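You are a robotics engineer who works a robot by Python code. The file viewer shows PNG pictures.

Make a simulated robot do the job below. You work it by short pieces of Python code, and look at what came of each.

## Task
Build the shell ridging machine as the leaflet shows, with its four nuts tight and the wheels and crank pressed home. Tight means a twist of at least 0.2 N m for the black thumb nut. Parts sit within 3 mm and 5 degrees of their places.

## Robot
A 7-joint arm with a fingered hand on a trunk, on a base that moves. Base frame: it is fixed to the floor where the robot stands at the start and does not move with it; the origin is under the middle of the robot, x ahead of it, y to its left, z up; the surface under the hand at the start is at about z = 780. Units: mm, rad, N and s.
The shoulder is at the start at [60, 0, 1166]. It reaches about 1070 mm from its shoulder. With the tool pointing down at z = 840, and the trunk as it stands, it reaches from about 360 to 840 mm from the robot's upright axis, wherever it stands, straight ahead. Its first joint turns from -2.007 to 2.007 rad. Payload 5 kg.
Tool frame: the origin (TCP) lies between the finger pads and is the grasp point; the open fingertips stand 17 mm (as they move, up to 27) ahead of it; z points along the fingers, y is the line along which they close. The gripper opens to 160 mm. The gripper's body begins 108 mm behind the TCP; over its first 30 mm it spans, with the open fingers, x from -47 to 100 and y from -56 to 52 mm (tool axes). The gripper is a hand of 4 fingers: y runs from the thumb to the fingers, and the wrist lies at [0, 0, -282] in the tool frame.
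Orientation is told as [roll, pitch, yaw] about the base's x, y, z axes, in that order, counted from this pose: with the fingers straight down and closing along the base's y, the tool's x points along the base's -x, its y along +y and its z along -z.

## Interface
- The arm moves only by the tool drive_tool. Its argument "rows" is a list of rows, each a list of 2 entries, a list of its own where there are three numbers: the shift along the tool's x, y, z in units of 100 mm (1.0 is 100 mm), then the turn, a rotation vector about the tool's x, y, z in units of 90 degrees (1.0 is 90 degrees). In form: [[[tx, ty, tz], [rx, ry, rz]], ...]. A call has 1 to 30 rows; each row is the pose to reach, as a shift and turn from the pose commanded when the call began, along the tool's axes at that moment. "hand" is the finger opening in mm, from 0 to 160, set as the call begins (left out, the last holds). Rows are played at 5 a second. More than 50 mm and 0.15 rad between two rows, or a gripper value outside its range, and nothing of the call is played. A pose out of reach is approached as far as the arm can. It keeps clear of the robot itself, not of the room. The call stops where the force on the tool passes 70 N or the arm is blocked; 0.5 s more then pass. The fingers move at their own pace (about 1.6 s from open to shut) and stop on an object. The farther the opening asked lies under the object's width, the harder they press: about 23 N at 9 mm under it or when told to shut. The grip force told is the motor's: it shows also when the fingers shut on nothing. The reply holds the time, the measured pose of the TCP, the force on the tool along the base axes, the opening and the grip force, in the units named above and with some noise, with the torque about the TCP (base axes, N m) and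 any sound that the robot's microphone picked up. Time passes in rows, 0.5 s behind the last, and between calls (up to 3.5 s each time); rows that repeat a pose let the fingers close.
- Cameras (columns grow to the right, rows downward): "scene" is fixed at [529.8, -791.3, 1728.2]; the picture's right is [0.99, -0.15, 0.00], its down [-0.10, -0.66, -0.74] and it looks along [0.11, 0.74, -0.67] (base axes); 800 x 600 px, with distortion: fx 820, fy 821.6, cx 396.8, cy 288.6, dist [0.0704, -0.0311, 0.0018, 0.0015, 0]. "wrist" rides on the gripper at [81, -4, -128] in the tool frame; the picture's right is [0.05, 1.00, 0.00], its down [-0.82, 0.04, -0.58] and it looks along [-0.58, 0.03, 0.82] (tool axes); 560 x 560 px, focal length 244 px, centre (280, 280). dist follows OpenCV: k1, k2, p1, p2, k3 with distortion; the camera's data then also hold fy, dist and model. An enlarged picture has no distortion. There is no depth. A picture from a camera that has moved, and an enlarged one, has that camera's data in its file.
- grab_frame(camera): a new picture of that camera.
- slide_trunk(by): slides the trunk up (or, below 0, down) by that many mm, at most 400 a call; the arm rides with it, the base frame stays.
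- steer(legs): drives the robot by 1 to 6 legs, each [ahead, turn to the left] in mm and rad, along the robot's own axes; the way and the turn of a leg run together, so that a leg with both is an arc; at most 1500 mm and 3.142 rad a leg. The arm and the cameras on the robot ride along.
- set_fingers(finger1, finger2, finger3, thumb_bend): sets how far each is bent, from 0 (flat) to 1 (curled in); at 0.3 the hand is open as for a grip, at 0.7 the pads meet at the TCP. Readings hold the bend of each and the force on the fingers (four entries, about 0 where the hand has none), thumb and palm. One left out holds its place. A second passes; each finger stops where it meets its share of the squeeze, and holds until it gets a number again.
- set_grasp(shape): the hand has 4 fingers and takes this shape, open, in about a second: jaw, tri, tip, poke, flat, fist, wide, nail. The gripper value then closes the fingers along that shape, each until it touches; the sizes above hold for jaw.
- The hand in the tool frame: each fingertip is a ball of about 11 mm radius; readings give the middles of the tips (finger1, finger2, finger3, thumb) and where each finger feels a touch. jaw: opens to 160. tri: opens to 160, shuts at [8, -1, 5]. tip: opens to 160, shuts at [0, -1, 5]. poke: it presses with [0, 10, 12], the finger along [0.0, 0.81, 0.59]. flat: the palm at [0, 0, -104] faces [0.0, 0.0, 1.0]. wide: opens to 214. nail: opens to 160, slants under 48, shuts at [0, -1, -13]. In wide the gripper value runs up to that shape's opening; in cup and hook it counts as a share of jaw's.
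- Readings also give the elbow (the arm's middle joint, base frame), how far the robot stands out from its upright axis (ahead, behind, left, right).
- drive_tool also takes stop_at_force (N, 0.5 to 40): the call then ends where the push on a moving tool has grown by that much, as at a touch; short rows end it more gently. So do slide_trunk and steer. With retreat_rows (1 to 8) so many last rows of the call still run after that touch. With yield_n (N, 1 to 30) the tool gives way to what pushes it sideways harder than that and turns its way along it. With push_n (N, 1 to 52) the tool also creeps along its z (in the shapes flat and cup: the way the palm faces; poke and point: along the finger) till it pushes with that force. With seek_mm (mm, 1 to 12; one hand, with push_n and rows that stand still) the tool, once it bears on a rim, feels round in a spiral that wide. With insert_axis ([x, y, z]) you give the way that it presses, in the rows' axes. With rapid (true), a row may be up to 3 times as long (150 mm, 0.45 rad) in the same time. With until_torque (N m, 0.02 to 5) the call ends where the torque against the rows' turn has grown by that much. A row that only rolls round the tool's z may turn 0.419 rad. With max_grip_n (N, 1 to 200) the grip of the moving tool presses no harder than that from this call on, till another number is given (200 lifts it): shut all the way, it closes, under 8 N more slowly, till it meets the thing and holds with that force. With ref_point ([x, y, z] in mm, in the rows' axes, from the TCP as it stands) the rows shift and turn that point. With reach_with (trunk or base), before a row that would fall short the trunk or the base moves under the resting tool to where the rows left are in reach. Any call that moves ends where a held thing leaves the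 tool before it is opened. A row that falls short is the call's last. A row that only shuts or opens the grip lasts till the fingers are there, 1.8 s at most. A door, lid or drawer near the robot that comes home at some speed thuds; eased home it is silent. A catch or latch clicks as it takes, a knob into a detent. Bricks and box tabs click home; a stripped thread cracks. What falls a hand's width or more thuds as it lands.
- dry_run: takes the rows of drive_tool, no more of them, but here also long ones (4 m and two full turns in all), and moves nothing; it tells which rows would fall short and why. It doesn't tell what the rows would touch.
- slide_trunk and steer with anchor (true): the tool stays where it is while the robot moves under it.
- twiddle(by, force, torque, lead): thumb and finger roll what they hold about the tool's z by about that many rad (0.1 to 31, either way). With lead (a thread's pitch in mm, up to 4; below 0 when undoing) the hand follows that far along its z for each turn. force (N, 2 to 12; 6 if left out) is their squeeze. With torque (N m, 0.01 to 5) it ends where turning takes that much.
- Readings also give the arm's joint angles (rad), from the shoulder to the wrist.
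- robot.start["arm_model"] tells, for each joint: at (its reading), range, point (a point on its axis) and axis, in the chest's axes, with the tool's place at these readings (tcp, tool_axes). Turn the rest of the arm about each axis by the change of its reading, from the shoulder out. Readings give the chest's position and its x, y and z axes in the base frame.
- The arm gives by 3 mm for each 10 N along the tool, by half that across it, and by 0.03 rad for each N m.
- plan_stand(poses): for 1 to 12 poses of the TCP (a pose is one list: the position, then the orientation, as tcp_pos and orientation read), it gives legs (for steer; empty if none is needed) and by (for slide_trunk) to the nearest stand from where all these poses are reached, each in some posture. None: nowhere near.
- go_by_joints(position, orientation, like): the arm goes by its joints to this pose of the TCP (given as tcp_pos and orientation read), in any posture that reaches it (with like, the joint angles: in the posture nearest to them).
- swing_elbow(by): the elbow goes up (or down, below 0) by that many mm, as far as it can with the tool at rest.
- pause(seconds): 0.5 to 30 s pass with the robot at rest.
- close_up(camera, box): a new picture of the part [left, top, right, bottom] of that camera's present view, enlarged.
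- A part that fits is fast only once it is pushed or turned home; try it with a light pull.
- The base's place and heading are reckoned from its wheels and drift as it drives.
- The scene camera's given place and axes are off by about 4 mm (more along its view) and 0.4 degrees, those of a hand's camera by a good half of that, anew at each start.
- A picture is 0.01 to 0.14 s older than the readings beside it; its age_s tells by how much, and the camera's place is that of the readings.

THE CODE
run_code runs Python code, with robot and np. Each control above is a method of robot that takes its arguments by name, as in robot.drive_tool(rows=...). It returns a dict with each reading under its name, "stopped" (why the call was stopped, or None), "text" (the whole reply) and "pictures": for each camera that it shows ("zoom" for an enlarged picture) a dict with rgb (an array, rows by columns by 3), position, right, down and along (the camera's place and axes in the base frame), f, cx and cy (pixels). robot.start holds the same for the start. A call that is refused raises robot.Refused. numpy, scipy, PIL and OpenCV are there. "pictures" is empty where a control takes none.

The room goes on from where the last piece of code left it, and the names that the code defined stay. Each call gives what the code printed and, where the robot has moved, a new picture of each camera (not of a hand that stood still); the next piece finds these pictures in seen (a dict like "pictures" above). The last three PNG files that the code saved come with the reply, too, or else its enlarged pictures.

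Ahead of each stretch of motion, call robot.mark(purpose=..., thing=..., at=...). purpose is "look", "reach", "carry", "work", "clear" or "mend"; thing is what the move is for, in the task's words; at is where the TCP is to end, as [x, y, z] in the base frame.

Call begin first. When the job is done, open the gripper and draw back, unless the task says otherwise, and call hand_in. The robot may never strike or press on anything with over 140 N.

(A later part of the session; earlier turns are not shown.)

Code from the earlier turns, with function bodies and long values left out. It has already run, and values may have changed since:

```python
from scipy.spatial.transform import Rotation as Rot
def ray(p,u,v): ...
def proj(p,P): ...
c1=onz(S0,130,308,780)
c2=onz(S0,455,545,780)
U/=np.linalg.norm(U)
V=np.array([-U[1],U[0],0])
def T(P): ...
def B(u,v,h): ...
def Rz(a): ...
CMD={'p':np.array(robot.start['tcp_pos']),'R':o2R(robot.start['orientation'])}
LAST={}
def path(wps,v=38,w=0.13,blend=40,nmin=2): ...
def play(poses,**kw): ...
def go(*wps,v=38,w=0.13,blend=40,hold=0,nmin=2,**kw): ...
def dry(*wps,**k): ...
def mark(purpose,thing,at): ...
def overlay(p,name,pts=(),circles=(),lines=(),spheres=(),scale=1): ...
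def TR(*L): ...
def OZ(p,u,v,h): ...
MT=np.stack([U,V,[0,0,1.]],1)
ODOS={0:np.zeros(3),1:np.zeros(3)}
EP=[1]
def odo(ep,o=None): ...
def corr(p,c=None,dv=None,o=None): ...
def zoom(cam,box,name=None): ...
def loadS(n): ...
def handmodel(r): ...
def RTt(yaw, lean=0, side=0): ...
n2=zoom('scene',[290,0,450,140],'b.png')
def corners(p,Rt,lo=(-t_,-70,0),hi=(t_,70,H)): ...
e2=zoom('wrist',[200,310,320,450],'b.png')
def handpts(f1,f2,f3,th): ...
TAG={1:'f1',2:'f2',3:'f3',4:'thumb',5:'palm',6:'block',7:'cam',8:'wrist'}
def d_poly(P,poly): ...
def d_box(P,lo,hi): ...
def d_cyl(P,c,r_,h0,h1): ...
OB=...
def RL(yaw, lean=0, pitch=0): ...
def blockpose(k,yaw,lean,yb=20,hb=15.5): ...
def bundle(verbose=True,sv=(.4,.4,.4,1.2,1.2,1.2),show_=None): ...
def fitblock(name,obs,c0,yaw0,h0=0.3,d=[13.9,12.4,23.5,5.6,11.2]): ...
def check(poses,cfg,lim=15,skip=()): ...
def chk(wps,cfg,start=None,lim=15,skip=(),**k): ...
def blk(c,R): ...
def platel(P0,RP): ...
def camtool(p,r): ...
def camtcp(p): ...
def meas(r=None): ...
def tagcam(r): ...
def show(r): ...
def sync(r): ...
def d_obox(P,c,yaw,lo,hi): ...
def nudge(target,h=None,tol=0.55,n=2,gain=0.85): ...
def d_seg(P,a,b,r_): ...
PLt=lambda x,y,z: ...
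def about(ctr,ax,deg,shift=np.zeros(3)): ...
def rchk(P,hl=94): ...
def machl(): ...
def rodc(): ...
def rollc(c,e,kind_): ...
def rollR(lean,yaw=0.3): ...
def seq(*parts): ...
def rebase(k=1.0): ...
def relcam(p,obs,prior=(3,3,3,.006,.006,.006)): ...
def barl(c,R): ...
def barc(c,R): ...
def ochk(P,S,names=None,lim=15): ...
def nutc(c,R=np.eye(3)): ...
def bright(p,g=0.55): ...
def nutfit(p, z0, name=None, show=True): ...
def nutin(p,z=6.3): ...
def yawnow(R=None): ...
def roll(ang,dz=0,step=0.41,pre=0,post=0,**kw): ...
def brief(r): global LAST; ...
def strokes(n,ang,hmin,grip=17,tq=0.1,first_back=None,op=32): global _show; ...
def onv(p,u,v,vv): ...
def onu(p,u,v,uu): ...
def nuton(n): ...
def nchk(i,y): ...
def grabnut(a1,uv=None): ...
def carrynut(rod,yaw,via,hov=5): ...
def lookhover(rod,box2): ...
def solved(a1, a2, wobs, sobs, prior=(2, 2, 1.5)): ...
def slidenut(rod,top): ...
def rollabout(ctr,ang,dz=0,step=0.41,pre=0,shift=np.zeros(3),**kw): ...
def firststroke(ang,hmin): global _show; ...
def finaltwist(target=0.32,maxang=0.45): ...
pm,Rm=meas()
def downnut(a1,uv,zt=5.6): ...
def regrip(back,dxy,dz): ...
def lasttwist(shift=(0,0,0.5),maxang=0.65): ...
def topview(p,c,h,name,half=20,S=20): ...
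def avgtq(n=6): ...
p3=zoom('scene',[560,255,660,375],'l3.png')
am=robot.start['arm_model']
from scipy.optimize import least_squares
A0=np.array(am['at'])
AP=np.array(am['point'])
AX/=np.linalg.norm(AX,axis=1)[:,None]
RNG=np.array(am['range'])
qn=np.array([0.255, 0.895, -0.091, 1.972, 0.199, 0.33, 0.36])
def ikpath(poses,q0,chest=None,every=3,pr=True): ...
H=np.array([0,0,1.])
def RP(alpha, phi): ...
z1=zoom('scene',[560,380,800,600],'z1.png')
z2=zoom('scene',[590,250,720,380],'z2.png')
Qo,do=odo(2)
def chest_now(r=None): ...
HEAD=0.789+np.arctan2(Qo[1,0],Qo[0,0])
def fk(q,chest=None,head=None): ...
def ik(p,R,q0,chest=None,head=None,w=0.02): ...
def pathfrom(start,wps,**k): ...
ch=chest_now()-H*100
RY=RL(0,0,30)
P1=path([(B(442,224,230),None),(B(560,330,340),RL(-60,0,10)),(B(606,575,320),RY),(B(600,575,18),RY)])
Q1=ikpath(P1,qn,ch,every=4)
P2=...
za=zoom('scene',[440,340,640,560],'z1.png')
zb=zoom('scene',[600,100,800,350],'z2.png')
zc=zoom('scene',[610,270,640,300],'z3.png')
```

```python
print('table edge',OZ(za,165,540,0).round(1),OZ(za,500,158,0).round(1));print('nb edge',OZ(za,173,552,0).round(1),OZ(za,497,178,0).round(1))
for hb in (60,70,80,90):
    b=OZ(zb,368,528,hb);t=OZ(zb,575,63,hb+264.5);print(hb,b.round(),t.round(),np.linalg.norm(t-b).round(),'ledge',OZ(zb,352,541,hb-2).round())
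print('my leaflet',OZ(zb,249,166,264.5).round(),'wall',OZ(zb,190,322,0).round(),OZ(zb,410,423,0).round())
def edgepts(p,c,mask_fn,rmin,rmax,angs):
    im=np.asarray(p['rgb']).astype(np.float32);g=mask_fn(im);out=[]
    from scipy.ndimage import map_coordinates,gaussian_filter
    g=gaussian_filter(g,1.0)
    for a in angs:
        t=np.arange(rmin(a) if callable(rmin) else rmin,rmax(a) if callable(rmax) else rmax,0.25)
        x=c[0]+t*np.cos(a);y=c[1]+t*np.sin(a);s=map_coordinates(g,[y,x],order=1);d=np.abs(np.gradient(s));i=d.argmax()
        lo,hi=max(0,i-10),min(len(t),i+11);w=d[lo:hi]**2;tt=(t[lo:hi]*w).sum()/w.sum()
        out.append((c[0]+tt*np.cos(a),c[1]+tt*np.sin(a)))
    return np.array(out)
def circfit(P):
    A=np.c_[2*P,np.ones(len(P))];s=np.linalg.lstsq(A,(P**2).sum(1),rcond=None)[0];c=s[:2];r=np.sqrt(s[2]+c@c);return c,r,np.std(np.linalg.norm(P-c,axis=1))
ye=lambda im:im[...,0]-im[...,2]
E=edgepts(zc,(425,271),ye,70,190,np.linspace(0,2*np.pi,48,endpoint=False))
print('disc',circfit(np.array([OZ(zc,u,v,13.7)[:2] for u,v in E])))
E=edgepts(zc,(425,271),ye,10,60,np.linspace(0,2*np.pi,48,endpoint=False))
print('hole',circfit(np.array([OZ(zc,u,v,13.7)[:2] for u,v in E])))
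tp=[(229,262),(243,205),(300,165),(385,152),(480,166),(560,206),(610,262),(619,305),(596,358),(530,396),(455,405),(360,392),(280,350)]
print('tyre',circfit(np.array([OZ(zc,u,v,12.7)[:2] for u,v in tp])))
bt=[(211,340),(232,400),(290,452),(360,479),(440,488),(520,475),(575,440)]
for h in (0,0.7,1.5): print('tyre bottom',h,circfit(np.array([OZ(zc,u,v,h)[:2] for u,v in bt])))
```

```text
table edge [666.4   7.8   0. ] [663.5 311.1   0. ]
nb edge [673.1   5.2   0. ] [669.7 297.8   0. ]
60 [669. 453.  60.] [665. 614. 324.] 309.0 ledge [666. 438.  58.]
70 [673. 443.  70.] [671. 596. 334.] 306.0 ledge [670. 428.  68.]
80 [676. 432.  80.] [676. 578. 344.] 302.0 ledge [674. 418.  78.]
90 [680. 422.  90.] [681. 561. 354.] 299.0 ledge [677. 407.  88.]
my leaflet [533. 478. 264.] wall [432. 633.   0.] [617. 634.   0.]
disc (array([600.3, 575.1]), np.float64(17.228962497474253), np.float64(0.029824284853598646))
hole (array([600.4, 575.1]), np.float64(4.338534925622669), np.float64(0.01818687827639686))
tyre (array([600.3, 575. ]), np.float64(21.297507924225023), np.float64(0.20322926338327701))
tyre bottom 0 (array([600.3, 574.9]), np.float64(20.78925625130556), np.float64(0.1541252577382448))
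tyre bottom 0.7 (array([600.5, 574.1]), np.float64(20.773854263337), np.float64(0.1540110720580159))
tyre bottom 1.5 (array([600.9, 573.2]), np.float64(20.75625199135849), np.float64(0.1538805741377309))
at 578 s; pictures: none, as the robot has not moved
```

```python
OB['ledge']=lambda P:d_box(P,(665,425,0),(1100,646,74))
OB['wleaf']=lambda P:d_poly(P,[(670,443,66),(1090,443,66),(1090,598,333),(670,598,333)])-1.5
YW=np.array([600.3,575.1]);RYW=21.0
def gpose(c,yaw,al,yc,h,zc_=5.0):
    R=RL(yaw,0,al);off=R@np.array([0,yc,zc_]);p=B(c[0],c[1],0)-off;p[2]=780+h;return p,R
def clr(p,R,cfg,names):
    S=handpts(*cfg);P=(p+S[:,:3]@R.T-c1)@MT;o={}
    for n in names:
        d=OB[n](P)-S[:,3];i=d.argmin();o[n]=(round(float(d[i]),1),TAG[int(S[i,4])])
    return o
NM=['leaf','gus2','wleaf','ledge','hopper','wall','foot']
for al in (27,30):
  for yc in (-15,-20,-25):
    for yaw in (0,5,10,15,20):
        p,R=gpose(YW,yaw,al,yc,20);cfg=(124,yc+21+10.5+4,124,yc-21-12.5-4)
        o=clr(p,R,cfg,NM);print(al,yc,yaw,T(p).round(),{k:v for k,v in o.items() if v[0]<14})
```

```text
27 -15 0 [585. 573.  20.] {'leaf': (4.3, 'wrist'), 'ledge': (-3.1, 'thumb'), 'foot': (11.7, 'f1')}
27 -15 5 [586. 572.  20.] {'gus2': (9.5, 'f1'), 'ledge': (-5.4, 'thumb'), 'foot': (7.3, 'f1')}
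27 -15 10 [586. 570.  20.] {'gus2': (7.6, 'f1'), 'wleaf': (8.8, 'palm'), 'ledge': (-7.2, 'thumb'), 'foot': (7.2, 'f1')}
27 -15 15 [586. 569.  20.] {'gus2': (13.1, 'f1'), 'wleaf': (0.9, 'palm'), 'ledge': (-8.6, 'thumb'), 'foot': (7.2, 'f1')}
27 -15 20 [587. 568.  20.] {'wleaf': (-1.3, 'palm'), 'ledge': (-9.5, 'thumb'), 'foot': (7.2, 'f1')}
27 -20 0 [580. 573.  20.] {'leaf': (-0.5, 'wrist'), 'ledge': (0.1, 'thumb'), 'foot': (11.7, 'f1')}
27 -20 5 [581. 571.  20.] {'leaf': (10.0, 'wrist'), 'gus2': (6.2, 'f1'), 'ledge': (-2.2, 'thumb'), 'foot': (7.3, 'f1')}
27 -20 10 [581. 569.  20.] {'gus2': (2.6, 'f1'), 'wleaf': (13.8, 'palm'), 'ledge': (-4.1, 'thumb'), 'foot': (7.2, 'f1')}
27 -20 15 [582. 568.  20.] {'gus2': (8.3, 'f1'), 'wleaf': (5.1, 'palm'), 'ledge': (-5.6, 'thumb'), 'foot': (7.2, 'f1')}
27 -20 20 [582. 566.  20.] {'wleaf': (-0.3, 'palm'), 'ledge': (-6.6, 'thumb'), 'foot': (7.2, 'f1')}
27 -25 0 [575. 573.  20.] {'leaf': (-5.2, 'wrist'), 'ledge': (3.4, 'thumb'), 'foot': (11.7, 'f1')}
27 -25 5 [576. 571.  20.] {'leaf': (5.3, 'wrist'), 'gus2': (3.8, 'f1'), 'ledge': (1.0, 'thumb'), 'foot': (7.3, 'f1')}
27 -25 10 [576. 569.  20.] {'gus2': (-2.3, 'f1'), 'ledge': (-1.0, 'thumb'), 'foot': (7.2, 'f1')}
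27 -25 15 [577. 566.  20.] {'gus2': (3.6, 'f1'), 'wleaf': (9.8, 'palm'), 'ledge': (-2.6, 'thumb'), 'foot': (7.2, 'f1')}
27 -25 20 [578. 564.  20.] {'gus2': (11.3, 'f1'), 'wleaf': (0.3, 'palm'), 'ledge': (-3.8, 'thumb'), 'foot': (7.2, 'f1')}
30 -15 0 [585. 573.  20.] {'leaf': (7.2, 'wrist'), 'ledge': (-3.1, 'thumb'), 'foot': (10.2, 'f1')}
30 -15 5 [586. 571.  20.] {'gus2': (9.0, 'f1'), 'ledge': (-5.6, 'thumb'), 'foot': (5.5, 'f1')}
30 -15 10 [586. 570.  20.] {'gus2': (7.4, 'f1'), 'wleaf': (8.3, 'palm'), 'ledge': (-7.7, 'thumb'), 'foot': (5.5, 'f1')}
30 -15 15 [586. 569.  20.] {'gus2': (13.1, 'f1'), 'wleaf': (0.2, 'palm'), 'ledge': (-9.3, 'thumb'), 'foot': (5.5, 'f1')}
30 -15 20 [587. 568.  20.] {'wleaf': (0.1, 'palm'), 'ledge': (-10.5, 'thumb'), 'foot': (5.5, 'f1')}
30 -20 0 [580. 573.  20.] {'leaf': (2.3, 'wrist'), 'ledge': (0.1, 'thumb'), 'foot': (10.2, 'f1')}
30 -20 5 [581. 571.  20.] {'leaf': (13.2, 'wrist'), 'gus2': (5.6, 'f1'), 'ledge': (-2.4, 'thumb'), 'foot': (5.5, 'f1')}
30 -20 10 [581. 569.  20.] {'gus2': (2.5, 'f1'), 'wleaf': (13.2, 'palm'), 'ledge': (-4.6, 'thumb'), 'foot': (5.5, 'f1')}
30 -20 15 [582. 568.  20.] {'gus2': (8.4, 'f1'), 'wleaf': (3.5, 'palm'), 'ledge': (-6.3, 'thumb'), 'foot': (5.5, 'f1')}
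30 -20 20 [582. 566.  20.] {'wleaf': (-1.4, 'palm'), 'ledge': (-7.6, 'thumb'), 'foot': (5.5, 'f1')}
30 -25 0 [575. 573.  20.] {'leaf': (-2.6, 'wrist'), 'gus2': (12.8, 'f1'), 'ledge': (3.4, 'thumb'), 'foot': (10.2, 'f1')}
30 -25 5 [576. 570.  20.] {'leaf': (8.3, 'wrist'), 'gus2': (3.2, 'f1'), 'ledge': (0.8, 'thumb'), 'foot': (5.5, 'f1')}
30 -25 10 [576. 568.  20.] {'gus2': (-2.5, 'f1'), 'ledge': (-1.5, 'thumb'), 'foot': (5.5, 'f1')}
30 -25 15 [577. 566.  20.] {'gus2': (3.7, 'f1'), 'wleaf': (8.3, 'palm'), 'ledge': (-3.3, 'thumb'), 'foot': (5.5, 'f1')}
30 -25 20 [578. 564.  20.] {'gus2': (11.4, 'f1'), 'wleaf': (-0.1, 'palm'), 'ledge': (-4.8, 'thumb'), 'foot': (5.5, 'f1')}
at 578 s; pictures: none, as the robot has not moved
```

```python
hv=(B(592,572,325),RL(4,0,30))
wps=[(B(442,224,235),None),(B(545,340,335),RL(-62,0,10)),hv]
m=chk(wps,(124,38,124,-40),skip=('onBL','rodBL'))
dry(*wps)
ps=path(wps,v=42,w=0.14);print(len(ps))
Q=ikpath(ps,qn,chest_now(),every=4)
```

```text
clear: {}
25 every row is in reach

23
[442. 224. 173.] [ 0.2  0.9 -0.1  2.   0.2  0.4  0.4] e0.0 elb [379.  82. 818.] wr [443. 224. 455.]
[464. 249. 256.] [ 0.2  0.7 -0.1  1.9 -0.   0.6  0.1] e0.0 elb [370.  45. 865.] wr [453. 250. 538.]
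[503. 293. 294.] [ 0.3  0.7 -0.1  1.8 -0.3  0.7 -0.3] e0.0 elb [388.  38. 869.] wr [473. 287. 574.]
[540. 340. 328.] [ 0.4  0.7  0.   1.7 -0.4  0.8 -0.8] e0.0 elb [414.  33. 866.] wr [497. 318. 605.]
[565. 439. 331.] [ 0.6  0.8  0.2  1.5 -0.5  0.6 -1.2] e0.0 elb [457.  47. 832.] wr [527. 357. 598.]
[587. 545. 326.] [ 0.7  1.1  0.5  1.2 -0.6  0.6 -1.8] e0.0 elb [524.  64. 749.] wr [584. 414. 575.]
[592. 572. 325.] [ 0.8  1.2  0.6  1.  -0.6  0.7 -2.1] e0.0 elb [536.  71. 717.] wr [602. 431. 569.]
at 578 s; pictures: scene, wrist
```

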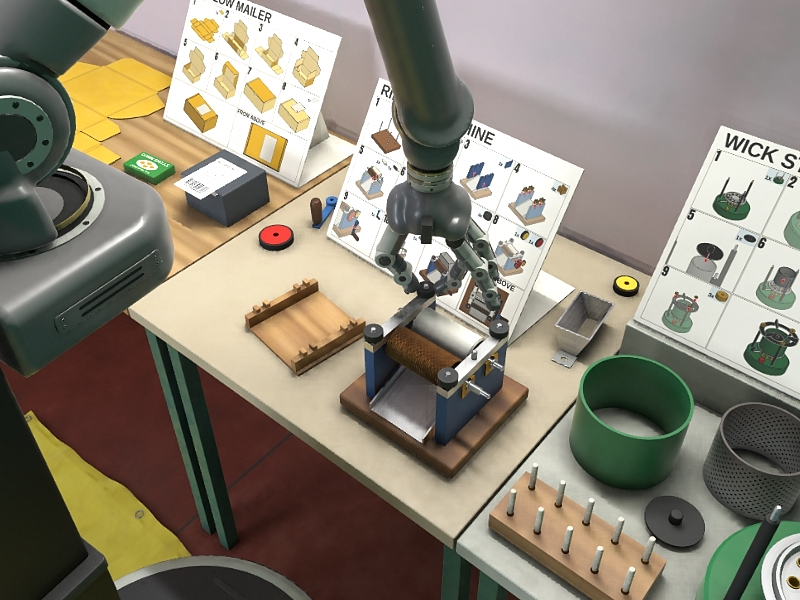

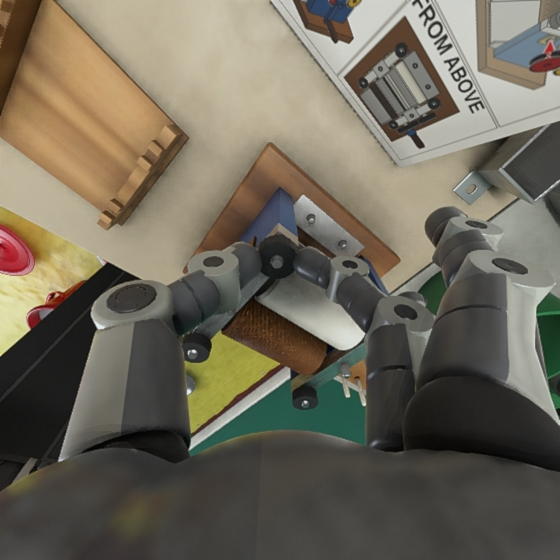

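```python
mark('clear','thumb nut back left',B(442,224,235))
r=play([(CMD['p'],CMD['R'])],hand=54)
if r['gripper_width']>45:
    mark('reach','yellow wheel',gpose(YW,4,30,-20,20)[0])
    r=go(*wps,v=42,w=0.14)
```

```text
t 579.6 stop: None | T [442.  223.1 160.1] meas-cmd [ 0.1 -0.7 -0.9] [0.29, 0.05, -0.33] | F(uvz) [-0.2  0.3  0.1] [0.01, -0.01, 0.03] | w 53.0 0.1 [0.1, 0.0, 0.0, 0.0, 0.1, 0.0]
   q [0.251, 0.895, -0.094, 1.974, 0.202, 0.326, 0.367] elbow [391.4  89.4 808.2] chest [ 335.4 -288.3  598.3]
   > mean force: [-0.25, 0.39, 0.6]
   > joints allow a turn about the tool's z of: [3.665, -4.363]
t 584.7 stop: None | T [595.3 570.8 326.7] meas-cmd [ 3.3 -1.2  1.7] [-0.18, -0.23, -0.32] | F(uvz) [-0.3 -0.4 -0.6] [-0.02, -0.01, 0.02] | w 52.8 0.0 [0.1, 0.1, 0.0, 0.0, 0.1, 0.0]
   q [0.747, 1.171, 0.576, 1.014, -0.613, 0.695, -2.051] elbow [545.3  69.5 716.2] chest [ 335.6 -288.4  598.3]
   > joints allow a turn about the tool's z of: [5.934, -1.047]
at 585 s; pictures: scene, wrist
```

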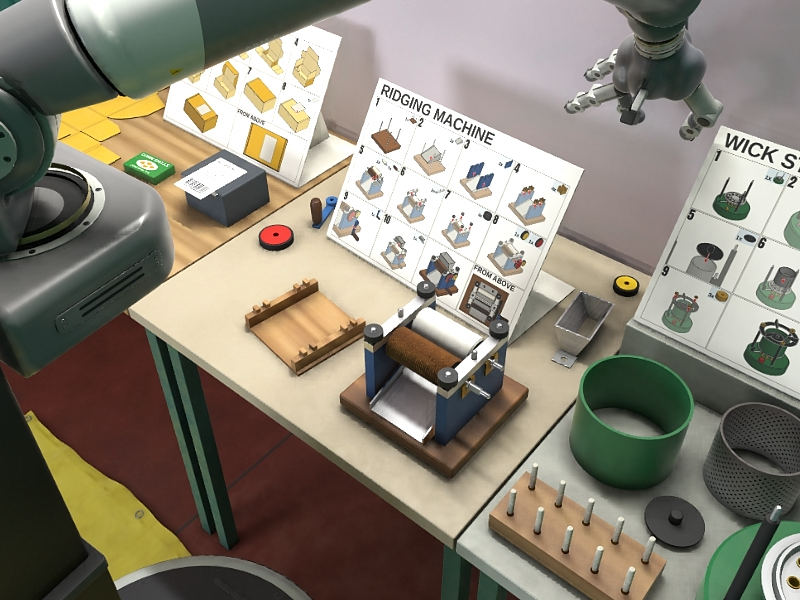

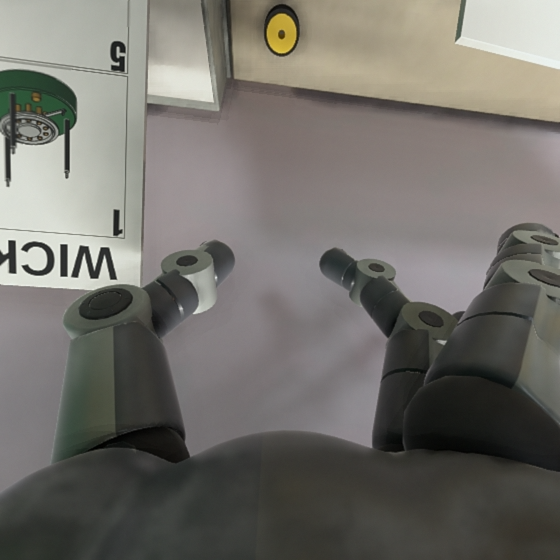

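```python
wa=zoom('wrist',[130,0,330,200],'z1.png');wb=zoom('wrist',[420,0,560,140],'z2.png');wfull=seen['wrist'];wfull['ep']=2
sa=zoom('scene',[385,250,545,430],'z3.png')
```

```text
at 585 s; pictures: z1.png, z2.png, z3.png
```

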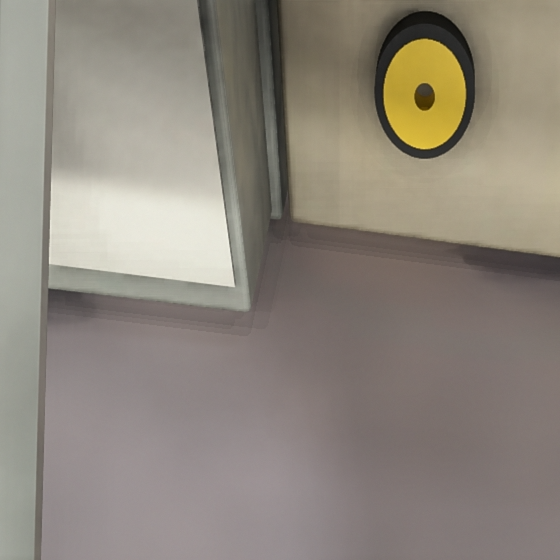

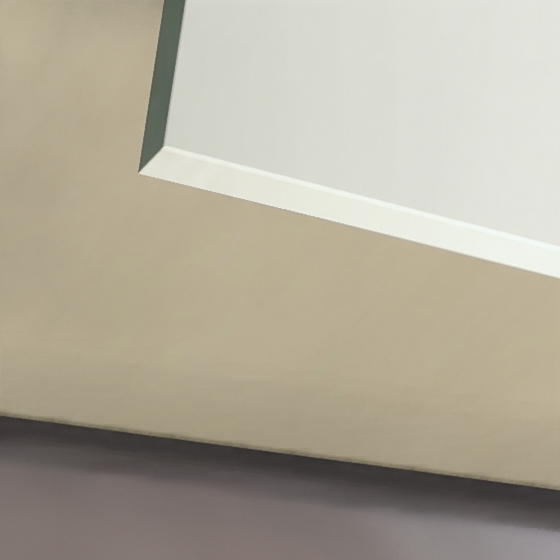

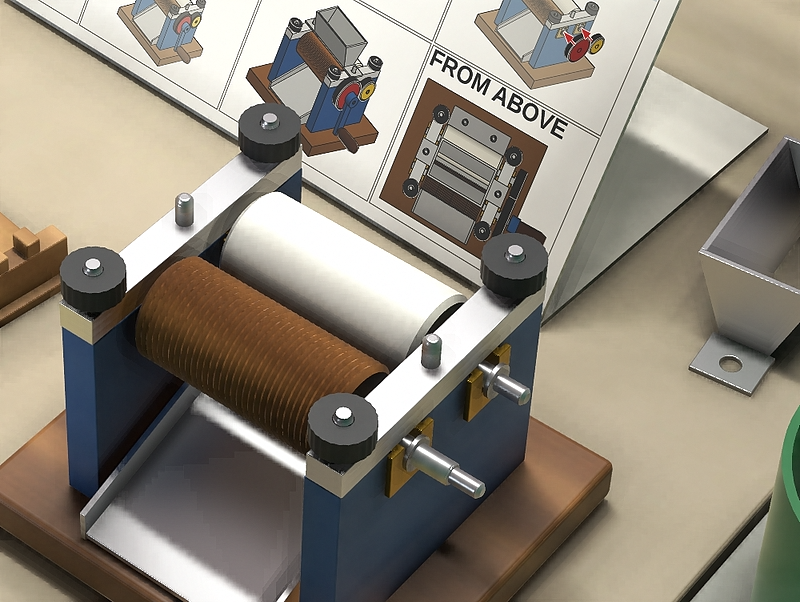

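```python
print('cam',T(corr(wa)['position']).round(1))
print('wheel',OZ(wa,424.5,97,13.7).round(1),'tri',T(TR((wa,424.5,97),(zc,425,271))[0]).round(1))
print('table corner',OZ(wa,291,221,0).round(1),OZ(wa,281,0,0).round(1),'nb',OZ(wa,283,219,-2).round(1))
print('ledge foot',OZ(wa,271,219,0).round(1),OZ(wa,256,0,0).round(1))
for h in (60,70,80): print(h,'ledge top',OZ(wa,248,311,h).round(1),OZ(wa,213,0,h).round(1),'foot plate',OZ(wa,235,287,h+2).round(1),OZ(wa,197,0,h+2).round(1))
X,e=TR((wb,165,146),(zb,249,166));print('leaf corner',T(X).round(1),e,OZ(wb,139,174,T(X)[2]-1.5).round(1))
X,e=TR((wfull,138,290),(zb,575,63));print('wick corner',T(X).round(1),e)
def onplaneP(p,u,v,P0,n):
    c=corr(p);d=ray(c,u,v);return T(c['position']+d*((P0-c['position'])@n)/(d@n))
n=-V*np.sin(np.radians(61))+H*np.cos(np.radians(61))
print([onplaneP(wa,u,v,X,n).round(1) for u,v in ((55,0),(43,560))],onplaneP(zb,368,528,X,n).round(1))
```

```text
cam [606.8 439.  397.1]
wheel [600.  577.5  13.7] tri [599.6 578.3  11.1]
table corner [660.6 636.7   0. ] [660.1 560.6   0. ] nb [664.8 637.3  -2. ]
ledge foot [670.5 637.1   0. ] [670.1 561.8   0. ]
60 ledge top [674.9 646.4  60. ] [675.1 545.   60. ] foot plate [679.2 635.3  62. ] [680.1 545.1  62. ]
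70 ledge top [672.9 640.3  70. ] [673.1 541.9  70. ] foot plate [677.1 629.4  72. ] [677.9 541.9  72. ]
80 ledge top [670.9 634.1  80. ] [671.  538.8  80. ] foot plate [674.9 623.5  82. ] [675.7 538.7  82. ]
leaf corner [532.4 478.8 263.9] [0.39, 0.39] [532.1 481.6 262.4]
wick corner [675.8 578.6 344.7] [0.28, 0.28]
Traceback (most recent call last):
  File "code211", line 12, in <module>
    print([onplaneP(wa,u,v,X,n).round(1) for u,v in ((55,0),(43,560))],onplaneP(zb,368,528,X,n).round(1))
           ~~~~~~~~^^^^^^^^^^^^
  File "code211", line 10, in onplaneP
    c=corr(p);d=ray(c,u,v);return T(c['position']+d*((P0-c['position'])@n)/(d@n))
                                                  ~^^~~~~~~~~~~~~~~~~~~~~~
TypeError: can't multiply sequence by non-int of type 'numpy.float64'
at 585 s; pictures: none, as the robot has not moved
```

```python
OB['ledge']=lambda P:d_box(P,(670.5,418,0),(1100,646,79))
OB['wleaf']=lambda P:d_poly(P,[(675.8,433,80),(1090,433,80),(1090,580,344.7),(675.8,580,344.7)])-1.5
OB['leaf']=lambda P:d_poly(P,[(101,362,0),(524.5,332,0),(531.5,480,263.5),(113,502,263.5)])-1.5
YW=np.array([600.2,575.8])
for al in (30,):
  for yc in (-10,-15,-18,-21):
    for yaw in (-3,0,3,6):
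        p,R=gpose(YW,yaw,al,yc,20);cfg=(124,yc+21+10.5+4.5,124,yc-21-12.5-3.5)
        o=clr(p,R,cfg,NM)
        # best u offset along a vertical descent
        row=[]
        for h in (50,90,130,170,210,250):
            best=max(((min(v[0] for v in clr(p+U*du+H*(h-20),R,cfg,['leaf','wleaf','ledge','gus2']).values()),du) for du in range(-8,18,2)))
            row.append(best)
        print(yc,yaw,T(p).round(),{k:v for k,v in o.items() if v[0]<14},row)
```

```text
-10 -3 [590. 574.  20.] {'leaf': (10.6, 'wrist'), 'ledge': (1.1, 'thumb')} [(10.1, -4), (11.7, 10), (14.0, 14), (9.1, 10), (11.8, -6), (14.6, -8)]
-10 0 [590. 573.  20.] {'ledge': (-0.6, 'thumb'), 'foot': (10.6, 'f1')} [(12.6, -6), (14.0, 8), (16.1, 12), (11.3, 6), (10.9, -6), (12.3, -8)]
-10 3 [590. 573.  20.] {'ledge': (-2.1, 'thumb'), 'foot': (6.9, 'f1')} [(13.4, -8), (17.5, 4), (16.7, 6), (12.8, 4), (8.1, -2), (10.2, -8)]
-10 6 [591. 572.  20.] {'gus2': (12.6, 'f1'), 'ledge': (-3.5, 'thumb'), 'foot': (5.5, 'f1')} [(12.4, -8), (17.7, 0), (17.7, 2), (15.4, 0), (5.0, 0), (8.4, -8)]
-15 -3 [585. 574.  20.] {'leaf': (6.0, 'wrist'), 'ledge': (4.3, 'thumb')} [(9.1, 0), (9.3, 12), (11.0, 16), (8.9, 14), (11.8, -4), (18.0, -8)]
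-15 0 [585. 573.  20.] {'leaf': (12.5, 'wrist'), 'ledge': (2.6, 'thumb'), 'foot': (10.6, 'f1')} [(11.6, -4), (12.1, 10), (16.3, 16), (10.3, 10), (10.8, -4), (15.7, -8)]
-15 3 [585. 573.  20.] {'gus2': (12.2, 'f1'), 'ledge': (1.1, 'thumb'), 'foot': (6.8, 'f1')} [(14.0, -6), (14.5, 6), (17.5, 12), (12.3, 8), (7.7, 0), (13.6, -8)]
-15 6 [586. 572.  20.] {'gus2': (8.4, 'f1'), 'ledge': (-0.3, 'thumb'), 'foot': (5.5, 'f1')} [(11.7, -6), (17.9, 4), (17.4, 8), (14.4, 4), (4.4, 4), (11.8, -8)]
-18 -3 [582. 574.  20.] {'leaf': (3.1, 'wrist'), 'ledge': (6.3, 'thumb')} [(8.3, 4), (8.4, 14), (8.0, 16), (8.4, 16), (11.8, -2), (20.0, -8)]
-18 0 [582. 573.  20.] {'leaf': (9.5, 'wrist'), 'ledge': (4.6, 'thumb'), 'foot': (10.6, 'f1')} [(10.9, 0), (10.2, 12), (13.3, 16), (9.8, 14), (10.7, -2), (17.7, -8)]
-18 3 [582. 572.  20.] {'gus2': (10.7, 'f1'), 'ledge': (3.0, 'thumb'), 'foot': (6.7, 'f1')} [(13.6, -4), (13.5, 8), (16.7, 14), (12.4, 10), (7.5, 2), (15.6, -8)]
-18 6 [583. 571.  20.] {'gus2': (6.1, 'f1'), 'ledge': (1.6, 'thumb'), 'foot': (5.5, 'f1')} [(11.0, -4), (16.0, 6), (17.6, 10), (13.5, 8), (4.1, 6), (13.8, -8)]
-21 -3 [579. 574.  20.] {'leaf': (0.1, 'wrist'), 'ledge': (8.3, 'thumb')} [(7.7, 6), (6.7, 14), (5.1, 16), (5.5, 16), (11.8, 0), (22.1, -8)]
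-21 0 [579. 573.  20.] {'leaf': (6.6, 'wrist'), 'ledge': (6.6, 'thumb'), 'foot': (10.6, 'f1')} [(10.5, 2), (8.3, 14), (10.3, 16), (9.9, 16), (10.7, 0), (19.8, -8)]
-21 3 [579. 572.  20.] {'leaf': (13.1, 'wrist'), 'gus2': (9.4, 'f1'), 'ledge': (5.0, 'thumb'), 'foot': (6.7, 'f1')} [(13.1, -2), (12.1, 10), (15.7, 16), (11.5, 12), (7.3, 4), (17.6, -8)]
-21 6 [580. 571.  20.] {'gus2': (4.0, 'f1'), 'ledge': (3.5, 'thumb'), 'foot': (5.5, 'f1')} [(10.4, -2), (14.5, 6), (17.5, 14), (13.5, 10), (3.7, 8), (15.8, -8)]
at 585 s; pictures: none, as the robot has not moved
```

```python
pg,RG=gpose(YW,1.5,30,-20,20);print(T(pg))
cfg=(124,37,124,-39)
bias=np.array([-2.0,0,0])
w1=[(B(582,572.5,270),RG),(B(589,572.5,200),RG)]
m=chk(w1+[(B(589,572.5,100),RG)],cfg,lim=20)
if m>8:
    r=go(*w1,v=35)
    r=robot.slide_trunk(by=-100);sync(r);show(r)
```

```text
[580.3 572.8  20. ]
clear: {'leaf2': (8.2, 'thumb', [589.0, 573.0, 100.0]), 'wleaf': (9.9, 'thumb', [586.0, 573.0, 228.0]), 'leaf': (6.3, 'palm', [589.0, 573.0, 188.0])}
at 585 s; pictures: none, as the robot has not moved
```

```python
OB.pop('leaf2');sync(LAST)
w1=[(B(583,572.5,270),RG),(B(591.5,572.5,205),RG)]
m=chk(w1+[(B(591.5,572.5,105),RG)],cfg,lim=20)
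if m>7.5:
    r=go(*w1,v=35)
    r=robot.slide_trunk(by=-100);sync(r);show(r)
    wa=zoom('wrist',[150,60,390,300],'z1.png');sa=zoom('scene',[520,130,720,380],'z2.png')
```

```text
clear: {'wleaf': (7.7, 'thumb', [588.0, 572.0, 229.0]), 'leaf': (7.2, 'f1', [591.0, 573.0, 199.0])}
at 585 s; pictures: none, as the robot has not moved
```

```python
for h in (300,270,240,210,180,150,120,90,60,30):
    best=max(((min(v[0] for v in clr(B(u,v_,h),RG,cfg,['leaf','wleaf','ledge','gus2','wall']).values()),u,v_) for u in range(572,600,2) for v_ in range(570,602,5)))
    print(h,best,{k:v for k,v in clr(B(587,585,h),RG,cfg,['leaf','wleaf','ledge','gus2','wall']).items() if v[0]<20})
```

```text
300 (34.7, 572, 570) {'wleaf': (14.8, 'thumb')}
270 (27.1, 572, 570) {'wleaf': (8.8, 'thumb')}
240 (26.1, 572, 590) {'wleaf': (10.6, 'thumb')}
210 (20.9, 586, 595) {'leaf': (14.9, 'palm'), 'wleaf': (17.2, 'thumb')}
180 (18.6, 598, 600) {'leaf': (5.4, 'palm')}
150 (16.5, 598, 595) {'leaf': (5.3, 'palm')}
120 (18.0, 596, 600) {'leaf': (6.5, 'palm')}
90 (23.2, 592, 595) {'leaf': (13.2, 'palm')}
60 (17.7, 586, 580) {'leaf': (18.1, 'wrist'), 'ledge': (16.9, 'thumb')}
30 (11.7, 580, 570) {'leaf': (15.4, 'wrist'), 'ledge': (4.7, 'thumb')}
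at 585 s; pictures: none, as the robot has not moved
```

```python
w1=[(B(579,586,262),RG),(B(594,597,198),RG)]
m=chk(w1+[(B(594,597,98),RG)],cfg,lim=22)
if m>9:
    r=go(*w1,v=35,blend=25)
    r=robot.slide_trunk(by=-100);sync(r);show(r)
    wa=zoom('wrist',[150,60,390,300],'z1.png');sa=zoom('scene',[520,130,720,380],'z2.png')
```

```text
clear: {'wleaf': (12.5, 'thumb', [583.0, 585.0, 265.0]), 'leaf': (12.1, 'palm', [594.0, 597.0, 168.0])}
t 586.4 stop: None | T [589.7 600.9 197.6] meas-cmd [-4.3  3.9 -0.4] [0.36, -0.05, 0.12] | F(uvz) [0.4 0.7 0.2] [0.01, 0.0, 0.01] | w 52.8 0.0 [0.0, 0.0, 0.1, 0.0, 0.1, 0.0]
   q [0.641, 1.47, 0.546, 0.719, -0.614, 0.639, -2.053] elbow [525.2 110.3 599.3] chest [ 335.5 -288.3  598.3]
   > joints allow a turn about the tool's z of: [5.76, -1.047]
t 588.1 stop: None | T [591.3 600.6  98.8] meas-cmd [0. 0. 0.] [0.0, 0.0, 0.0] | F(uvz) [-0.6 -0.1  0.1] [-0.01, -0.03, -0.01] | w 52.8 0.0 [0.0, 0.0, 0.1, 0.0, 0.1, 0.1]
   q [0.644, 1.475, 0.559, 0.716, -0.635, 0.641, -2.046] elbow [526.7 108.1 503.5] chest [ 334.8 -289.4  499. ]
at 588 s; pictures: scene, wrist, z1.png, z2.png
```

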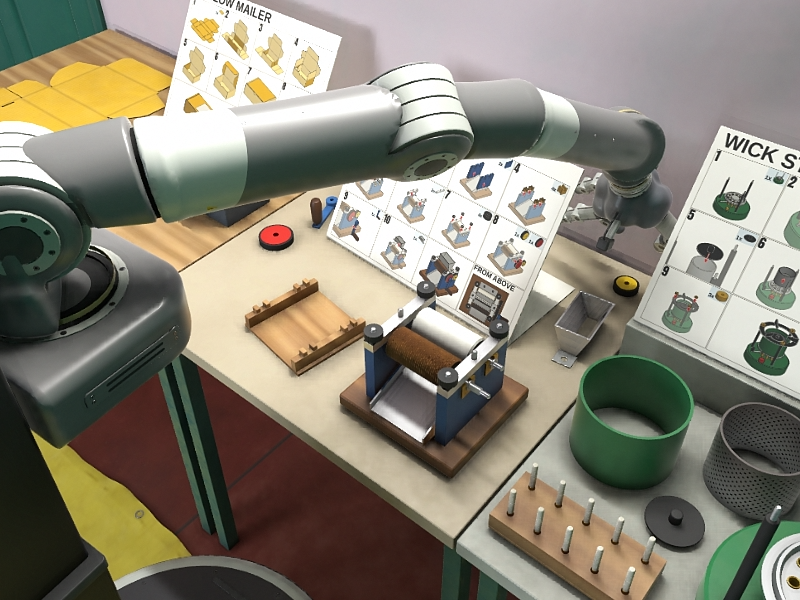

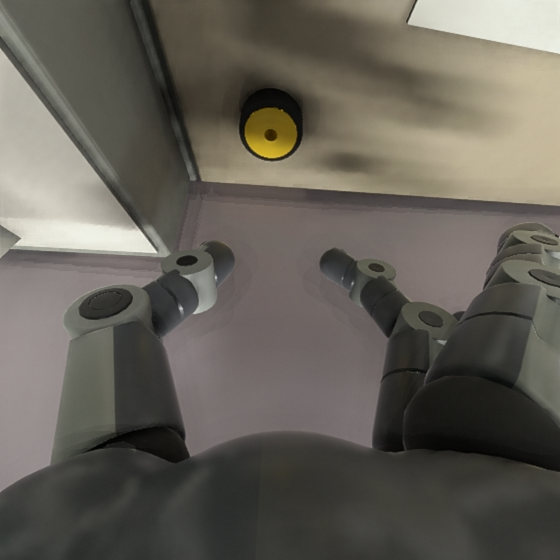

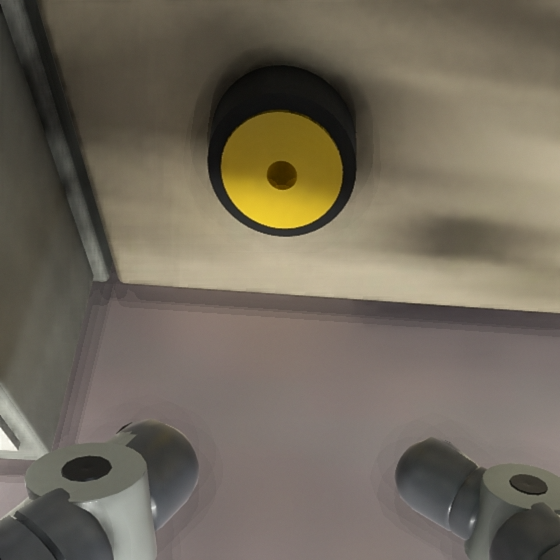

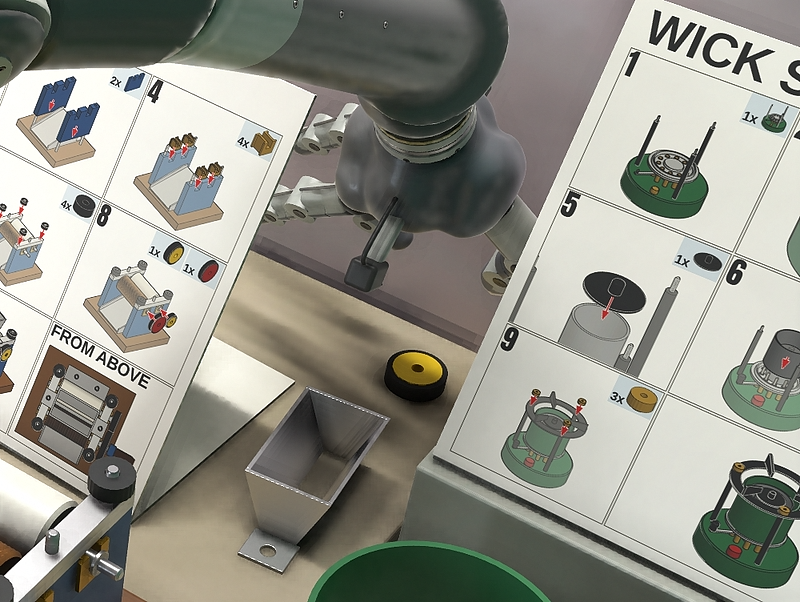

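```python
E=edgepts(wa,(282,172),ye,35,75,np.linspace(0,2*np.pi,48,endpoint=False))
for h in (13,13.7,14.5): print(h,'disc',circfit(np.array([OZ(wa,u,v,h)[:2] for u,v in E])))
print('ledge',OZ(wa,92,282,0).round(1),OZ(wa,0,35,0).round(1),'foot',OZ(seen['wrist']|{'ep':2},407,24,2).round(1))
print(LAST['bend'],LAST['fingertips'])
sb=zoom('scene',[540,80,700,240])
p,R=meas();q=np.array(LAST['joint angles']);J=fk(q)[2];W=p-R[:,2]*282
ax=np.cross(J[5]-J[4],R[:,2]);ax/=np.linalg.norm(ax);print(ax@MT,T(W))
overlay(sb,'z1.png',pts=[W,W+ax*50,W-ax*50],spheres=[(W,48)],circles=[(W+ax*40,ax,40),(W-ax*40,ax,40)])
```

```text
13 disc (array([600.3, 576.5]), np.float64(17.408771937096326), np.float64(0.05989500574076987))
13.7 disc (array([600.2, 576. ]), np.float64(17.330032062267104), np.float64(0.05962410063207553))
14.5 disc (array([600.2, 575.5]), np.float64(17.240043633929382), np.float64(0.0593144947935671))
ledge [670.9 635.3   0. ] [673.1 555.1   0. ] foot [535.8 520.7   2. ]
[0.01, 0.57, 0.02, 0.57] [[30.0, 124.9, -14.7], [0.5, 37.1, 6.0], [-29.7, 123.9, -14.8], [0.0, -39.2, 3.5]]
[-1.   0.2  0.2] [594.9 457.8 341.9]
at 588 s; pictures: z1.png
```

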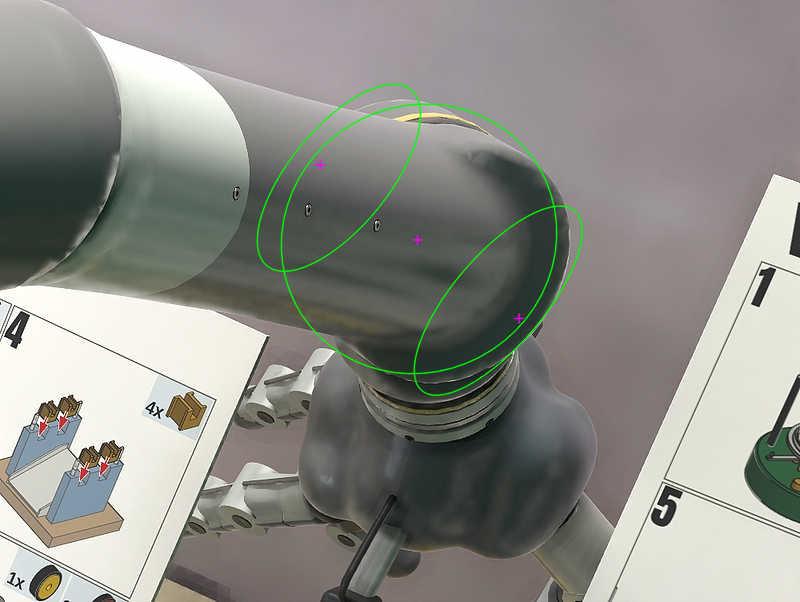

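```python
pg,RG=gpose((600.2,575.9),1.5,30,-20,20)
w1=[(B(582.5,575,48),RG)]
m=chk(w1,cfg,lim=22,skip=('table',))
if m>7:
    r=go(*w1,v=22)
    r=robot.set_fingers(finger1=0,finger2=0.672,finger3=0,thumb_bend=0.48);show(r);print(r['fingertips'],r['bend'])
    wa=zoom('wrist',[130,110,370,350],'z1.png');sa=zoom('scene',[540,150,700,350],'z2.png')
```

```text
clear: {'wall': (20.4, 'f3', [591.0, 600.0, 98.0]), 'leaf': (15.0, 'wrist', [583.0, 575.0, 48.0]), 'ledge': (13.9, 'thumb', [583.0, 575.0, 48.0])}
t 589.6 stop: None | T [580.9 572.8  46.6] meas-cmd [-1.6 -2.2 -1.4] [0.08, 0.35, 0.14] | F(uvz) [-0.4  0.5  0.8] [-0.02, 0.01, -0.02] | w 52.8 0.1 [0.0, 0.1, 0.0, 0.0, 0.0, 0.1]
   q [0.674, 1.492, 0.532, 0.84, -0.627, 0.497, -1.972] elbow [533.7 100.5 493.1] chest [ 334.8 -289.4  499. ]
   > joints allow a turn about the tool's z of: [5.76, -1.222]
t 590.6 stop: None | T [581.1 572.8  46.5] meas-cmd [-1.4 -2.2 -1.5] [0.03, 0.35, 0.15] | F(uvz) [ 0.  -0.3 -0.4] [0.01, 0.01, 0.03] | w 170.6 0.1 [0.0, 0.1, 0.0, 0.0, 0.0, 0.0]
   q [0.672, 1.492, 0.534, 0.838, -0.627, 0.499, -1.974] elbow [533.7 100.5 493.1] chest [ 334.9 -289.4  499. ]
   > mean force: [-0.07, -0.05, 0.15]
[[30.5, 125.6, -15.7], [0.2, 18.2, 7.0], [-30.2, 126.4, -16.1], [0.3, -56.1, 3.9]] [0.0, 0.66, 0.0, 0.48]
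at 591 s; pictures: scene, wrist, z1.png, z2.png
```

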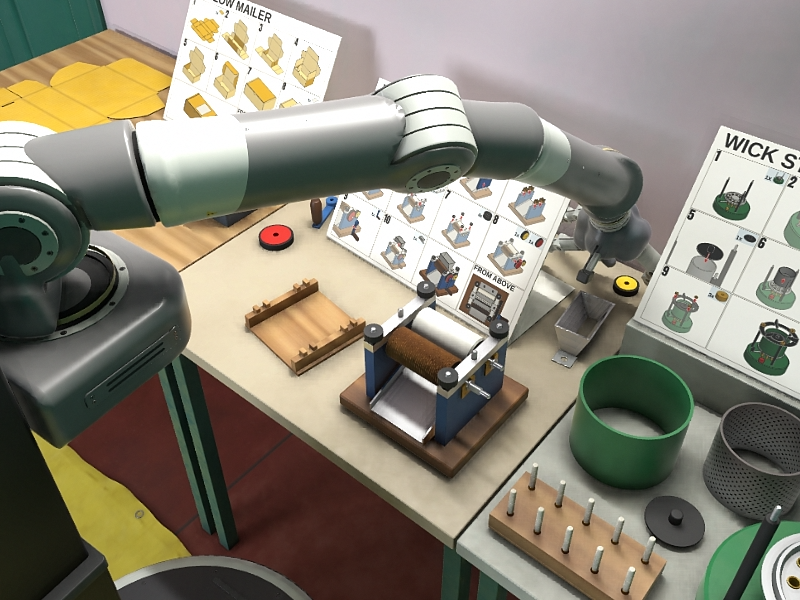

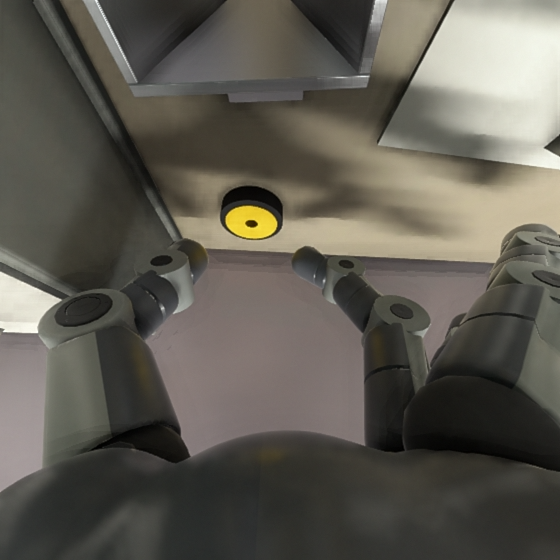

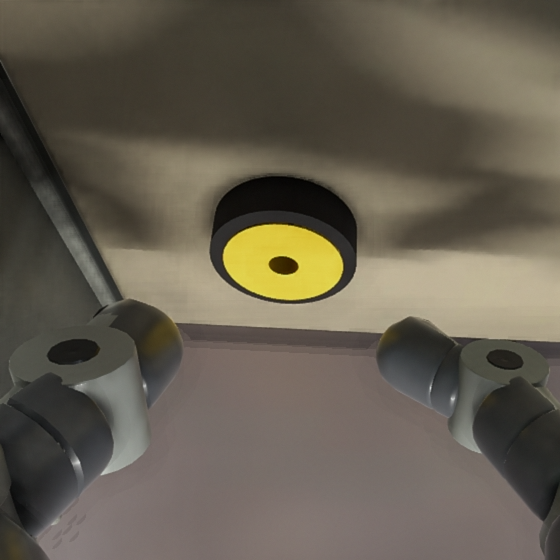

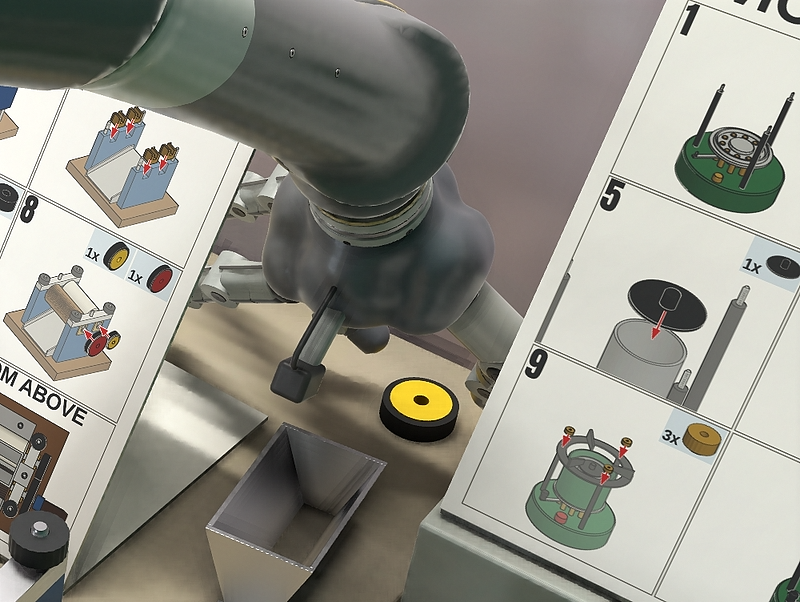

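```python
def fitcirc(obs,c0,n0,wn=0.0):
    # obs: list of (pic,E,r,offset along the normal); returns centre, normal
    n0=n0/np.linalg.norm(n0);a=np.cross(n0,[.3,.5,.81]);a/=np.linalg.norm(a);b=np.cross(n0,a)
    data=[(corr(p)['position'],np.array([ray(corr(p),u,v) for u,v in E]),r,o) for p,E,r,o in obs]
    def res(x):
        n=n0+a*x[3]+b*x[4];n/=np.linalg.norm(n);out=[]
        for o,D,r,of in data:
            c=x[:3]+n*of;t=((c-o)@n)/(D@n);P=o+D*t[:,None];d=P-c;L=np.linalg.norm(d,axis=1);Q=c+d*(r/L)[:,None]
            tan=np.cross(n,d/L[:,None]);m=np.cross(D,tan);m/=np.linalg.norm(m,axis=1)[:,None]
            out.append(((P-Q)*m).sum(1))
        return np.r_[np.concatenate(out),wn*x[3:]]
    s=least_squares(res,np.r_[c0,0,0],loss='soft_l1',f_scale=0.1);n=n0+a*s.x[3]+b*s.x[4]
    return s.x[:3],n/np.linalg.norm(n),np.std(s.fun)
def ringpts(p,c,n,r,fn,wd=10,N=72,sel=None):
    from scipy.ndimage import map_coordinates,gaussian_filter
    g=gaussian_filter(fn(np.asarray(p['rgb']).astype(np.float32)),1.0);cp=corr(p)
    a=np.cross(n,[.3,.5,.81]);a/=np.linalg.norm(a);b=np.cross(n,a);out=[]
    for t in np.linspace(0,2*np.pi,N,endpoint=False):
        P=c+r*(a*np.cos(t)+b*np.sin(t));P2=c+r*(a*np.cos(t+.01)+b*np.sin(t+.01));x=np.array(proj(cp,P)).ravel();tt=np.array(proj(cp,P2)).ravel()-x;nn=np.array([-tt[1],tt[0]])/np.linalg.norm(tt)
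        if sel and not sel(x): continue
        s=np.arange(-wd,wd,0.25);v_=map_coordinates(g,[x[1]+s*nn[1],x[0]+s*nn[0]],order=1,mode='nearest');d=np.abs(np.gradient(v_));i=d.argmax()
        lo,hi=max(0,i-10),min(len(s),i+11);w=d[lo:hi]**2;out.append(x+nn*(s[lo:hi]*w).sum()/max(w.sum(),1e-9))
    return np.array(out)
wz=zoom('wrist',[205,175,299,269],'z1.png')
c0=B(*OZ(wa,283.5,265,14)[:2],14);c=c0;n=H
for wd in (14,6):
    E=ringpts(wz,c,n,17.23,ye,wd);c,n,e=fitcirc([(wz,E,17.23,0)],c,H,50)
print(T(c).round(2),(n@MT).round(3),e)
c2,n2,e2=fitcirc([(wz,E,17.23,0)],c,H,0);print(T(c2).round(2),(n2@MT).round(3),e2)
pm,Rm=camtcp(wz);print(T(pm).round(1),'wheel in tool',((c-pm)@Rm).round(1))
ft=np.array(LAST['fingertips'])
overlay(wz,'z1.png',circles=[(c,n,17.23),(c-n*1,n,21),(c-n*13,n,21),(c,n,4.34)])
overlay(wa,'z2.png',spheres=[(pm+Rm@ft[1],10.5),(pm+Rm@ft[3],12.5)])
```

```text
Traceback (most recent call last):
  File "code219", line 28, in <module>
    E=ringpts(wz,c,n,17.23,ye,wd);c,n,e=fitcirc([(wz,E,17.23,0)],c,H,50)
                                        ~~~~~~~^^^^^^^^^^^^^^^^^^^^^^^^^
  File "code219", line 13, in fitcirc
    s=least_squares(res,np.r_[c0,0,0],loss='soft_l1',f_scale=0.1);n=n0+a*s.x[3]+b*s.x[4]
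  File "code219", line 9, in res
    c=x[:3]+n*of;t=((c-o)@n)/(D@n);P=o+D*t[:,None];d=P-c;L=np.linalg.norm(d,axis=1);Q=c+d*(r/L)[:,None]
                                       ~^~~~~~~~~~
ValueError: operands could not be broadcast together with shapes (72,2,3) (72,1,2)
at 591 s; pictures: z1.png
```

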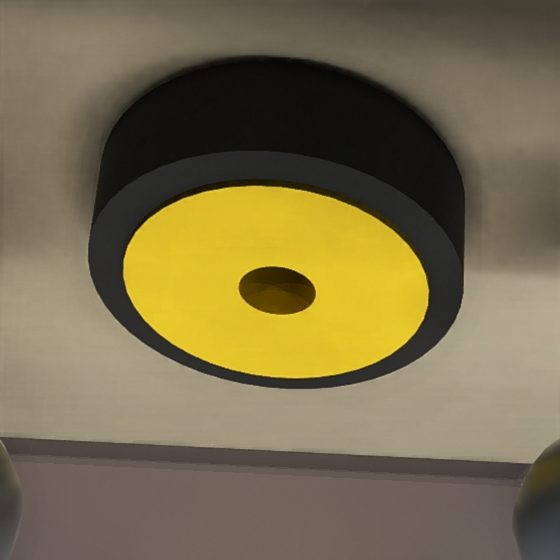

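```python
def rayd(p,u,v):
    o,d=ray(corr(p),u,v);return d/np.linalg.norm(d)
def fitcirc(obs,c0,n0,wn=0.0):
    n0=n0/np.linalg.norm(n0);a=np.cross(n0,[.3,.5,.81]);a/=np.linalg.norm(a);b=np.cross(n0,a)
    data=[(np.array(corr(p)['position']),np.array([rayd(p,u,v) for u,v in E]),r,o) for p,E,r,o in obs]
    def res(x):
        n=n0+a*x[3]+b*x[4];n/=np.linalg.norm(n);out=[]
        for o,D,r,of in data:
            c=x[:3]+n*of;t=((c-o)@n)/(D@n);P=o+D*t[:,None];d=P-c;L=np.linalg.norm(d,axis=1);Q=c+d*(r/L)[:,None]
            tan=np.cross(n,d/L[:,None]);m=np.cross(D,tan);m/=np.linalg.norm(m,axis=1)[:,None]
            out.append(((P-Q)*m).sum(1))
        return np.r_[np.concatenate(out),wn*x[3:]]
    s=least_squares(res,np.r_[c0,0,0],loss='soft_l1',f_scale=0.1);n=n0+a*s.x[3]+b*s.x[4]
    return s.x[:3],n/np.linalg.norm(n),np.std(s.fun)
c=c0
for wd in (14,6):
    E=ringpts(wz,c,H,17.23,ye,wd);c,n,e=fitcirc([(wz,E,17.23,0)],c,H,50)
print(T(c).round(2),(n@MT).tolist(),e)
c2,n2,e2=fitcirc([(wz,E,17.23,0)],c,H,0);print(T(c2).round(2),(n2@MT).tolist(),e2)
pm,Rm=camtcp(wz);print(T(pm).round(1),'wheel in tool',((c-pm)@Rm).round(1))
ft=np.array(LAST['fingertips'])
overlay(wz,'z1.png',circles=[(c,n,17.23),(c-n*1,n,21),(c-n*13,n,21),(c,n,4.34)])
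overlay(wa,'z2.png',spheres=[(pm+Rm@ft[1],10.5),(pm+Rm@ft[3],12.5)])
```

```text
[599.4 575.6  13.3] [0.00026361113177203043, -0.0008887974537178831, 0.9999995702740364] 0.0156258658959019
[599.4 575.7  13.3] [0.0004978109655932412, -0.0016882639475725015, 0.9999984509733432] 0.013882771690050344
[581.1 572.8  46.5] wheel in tool [ 14.6 -18.6  29.8]
at 591 s; pictures: z1.png, z2.png
```

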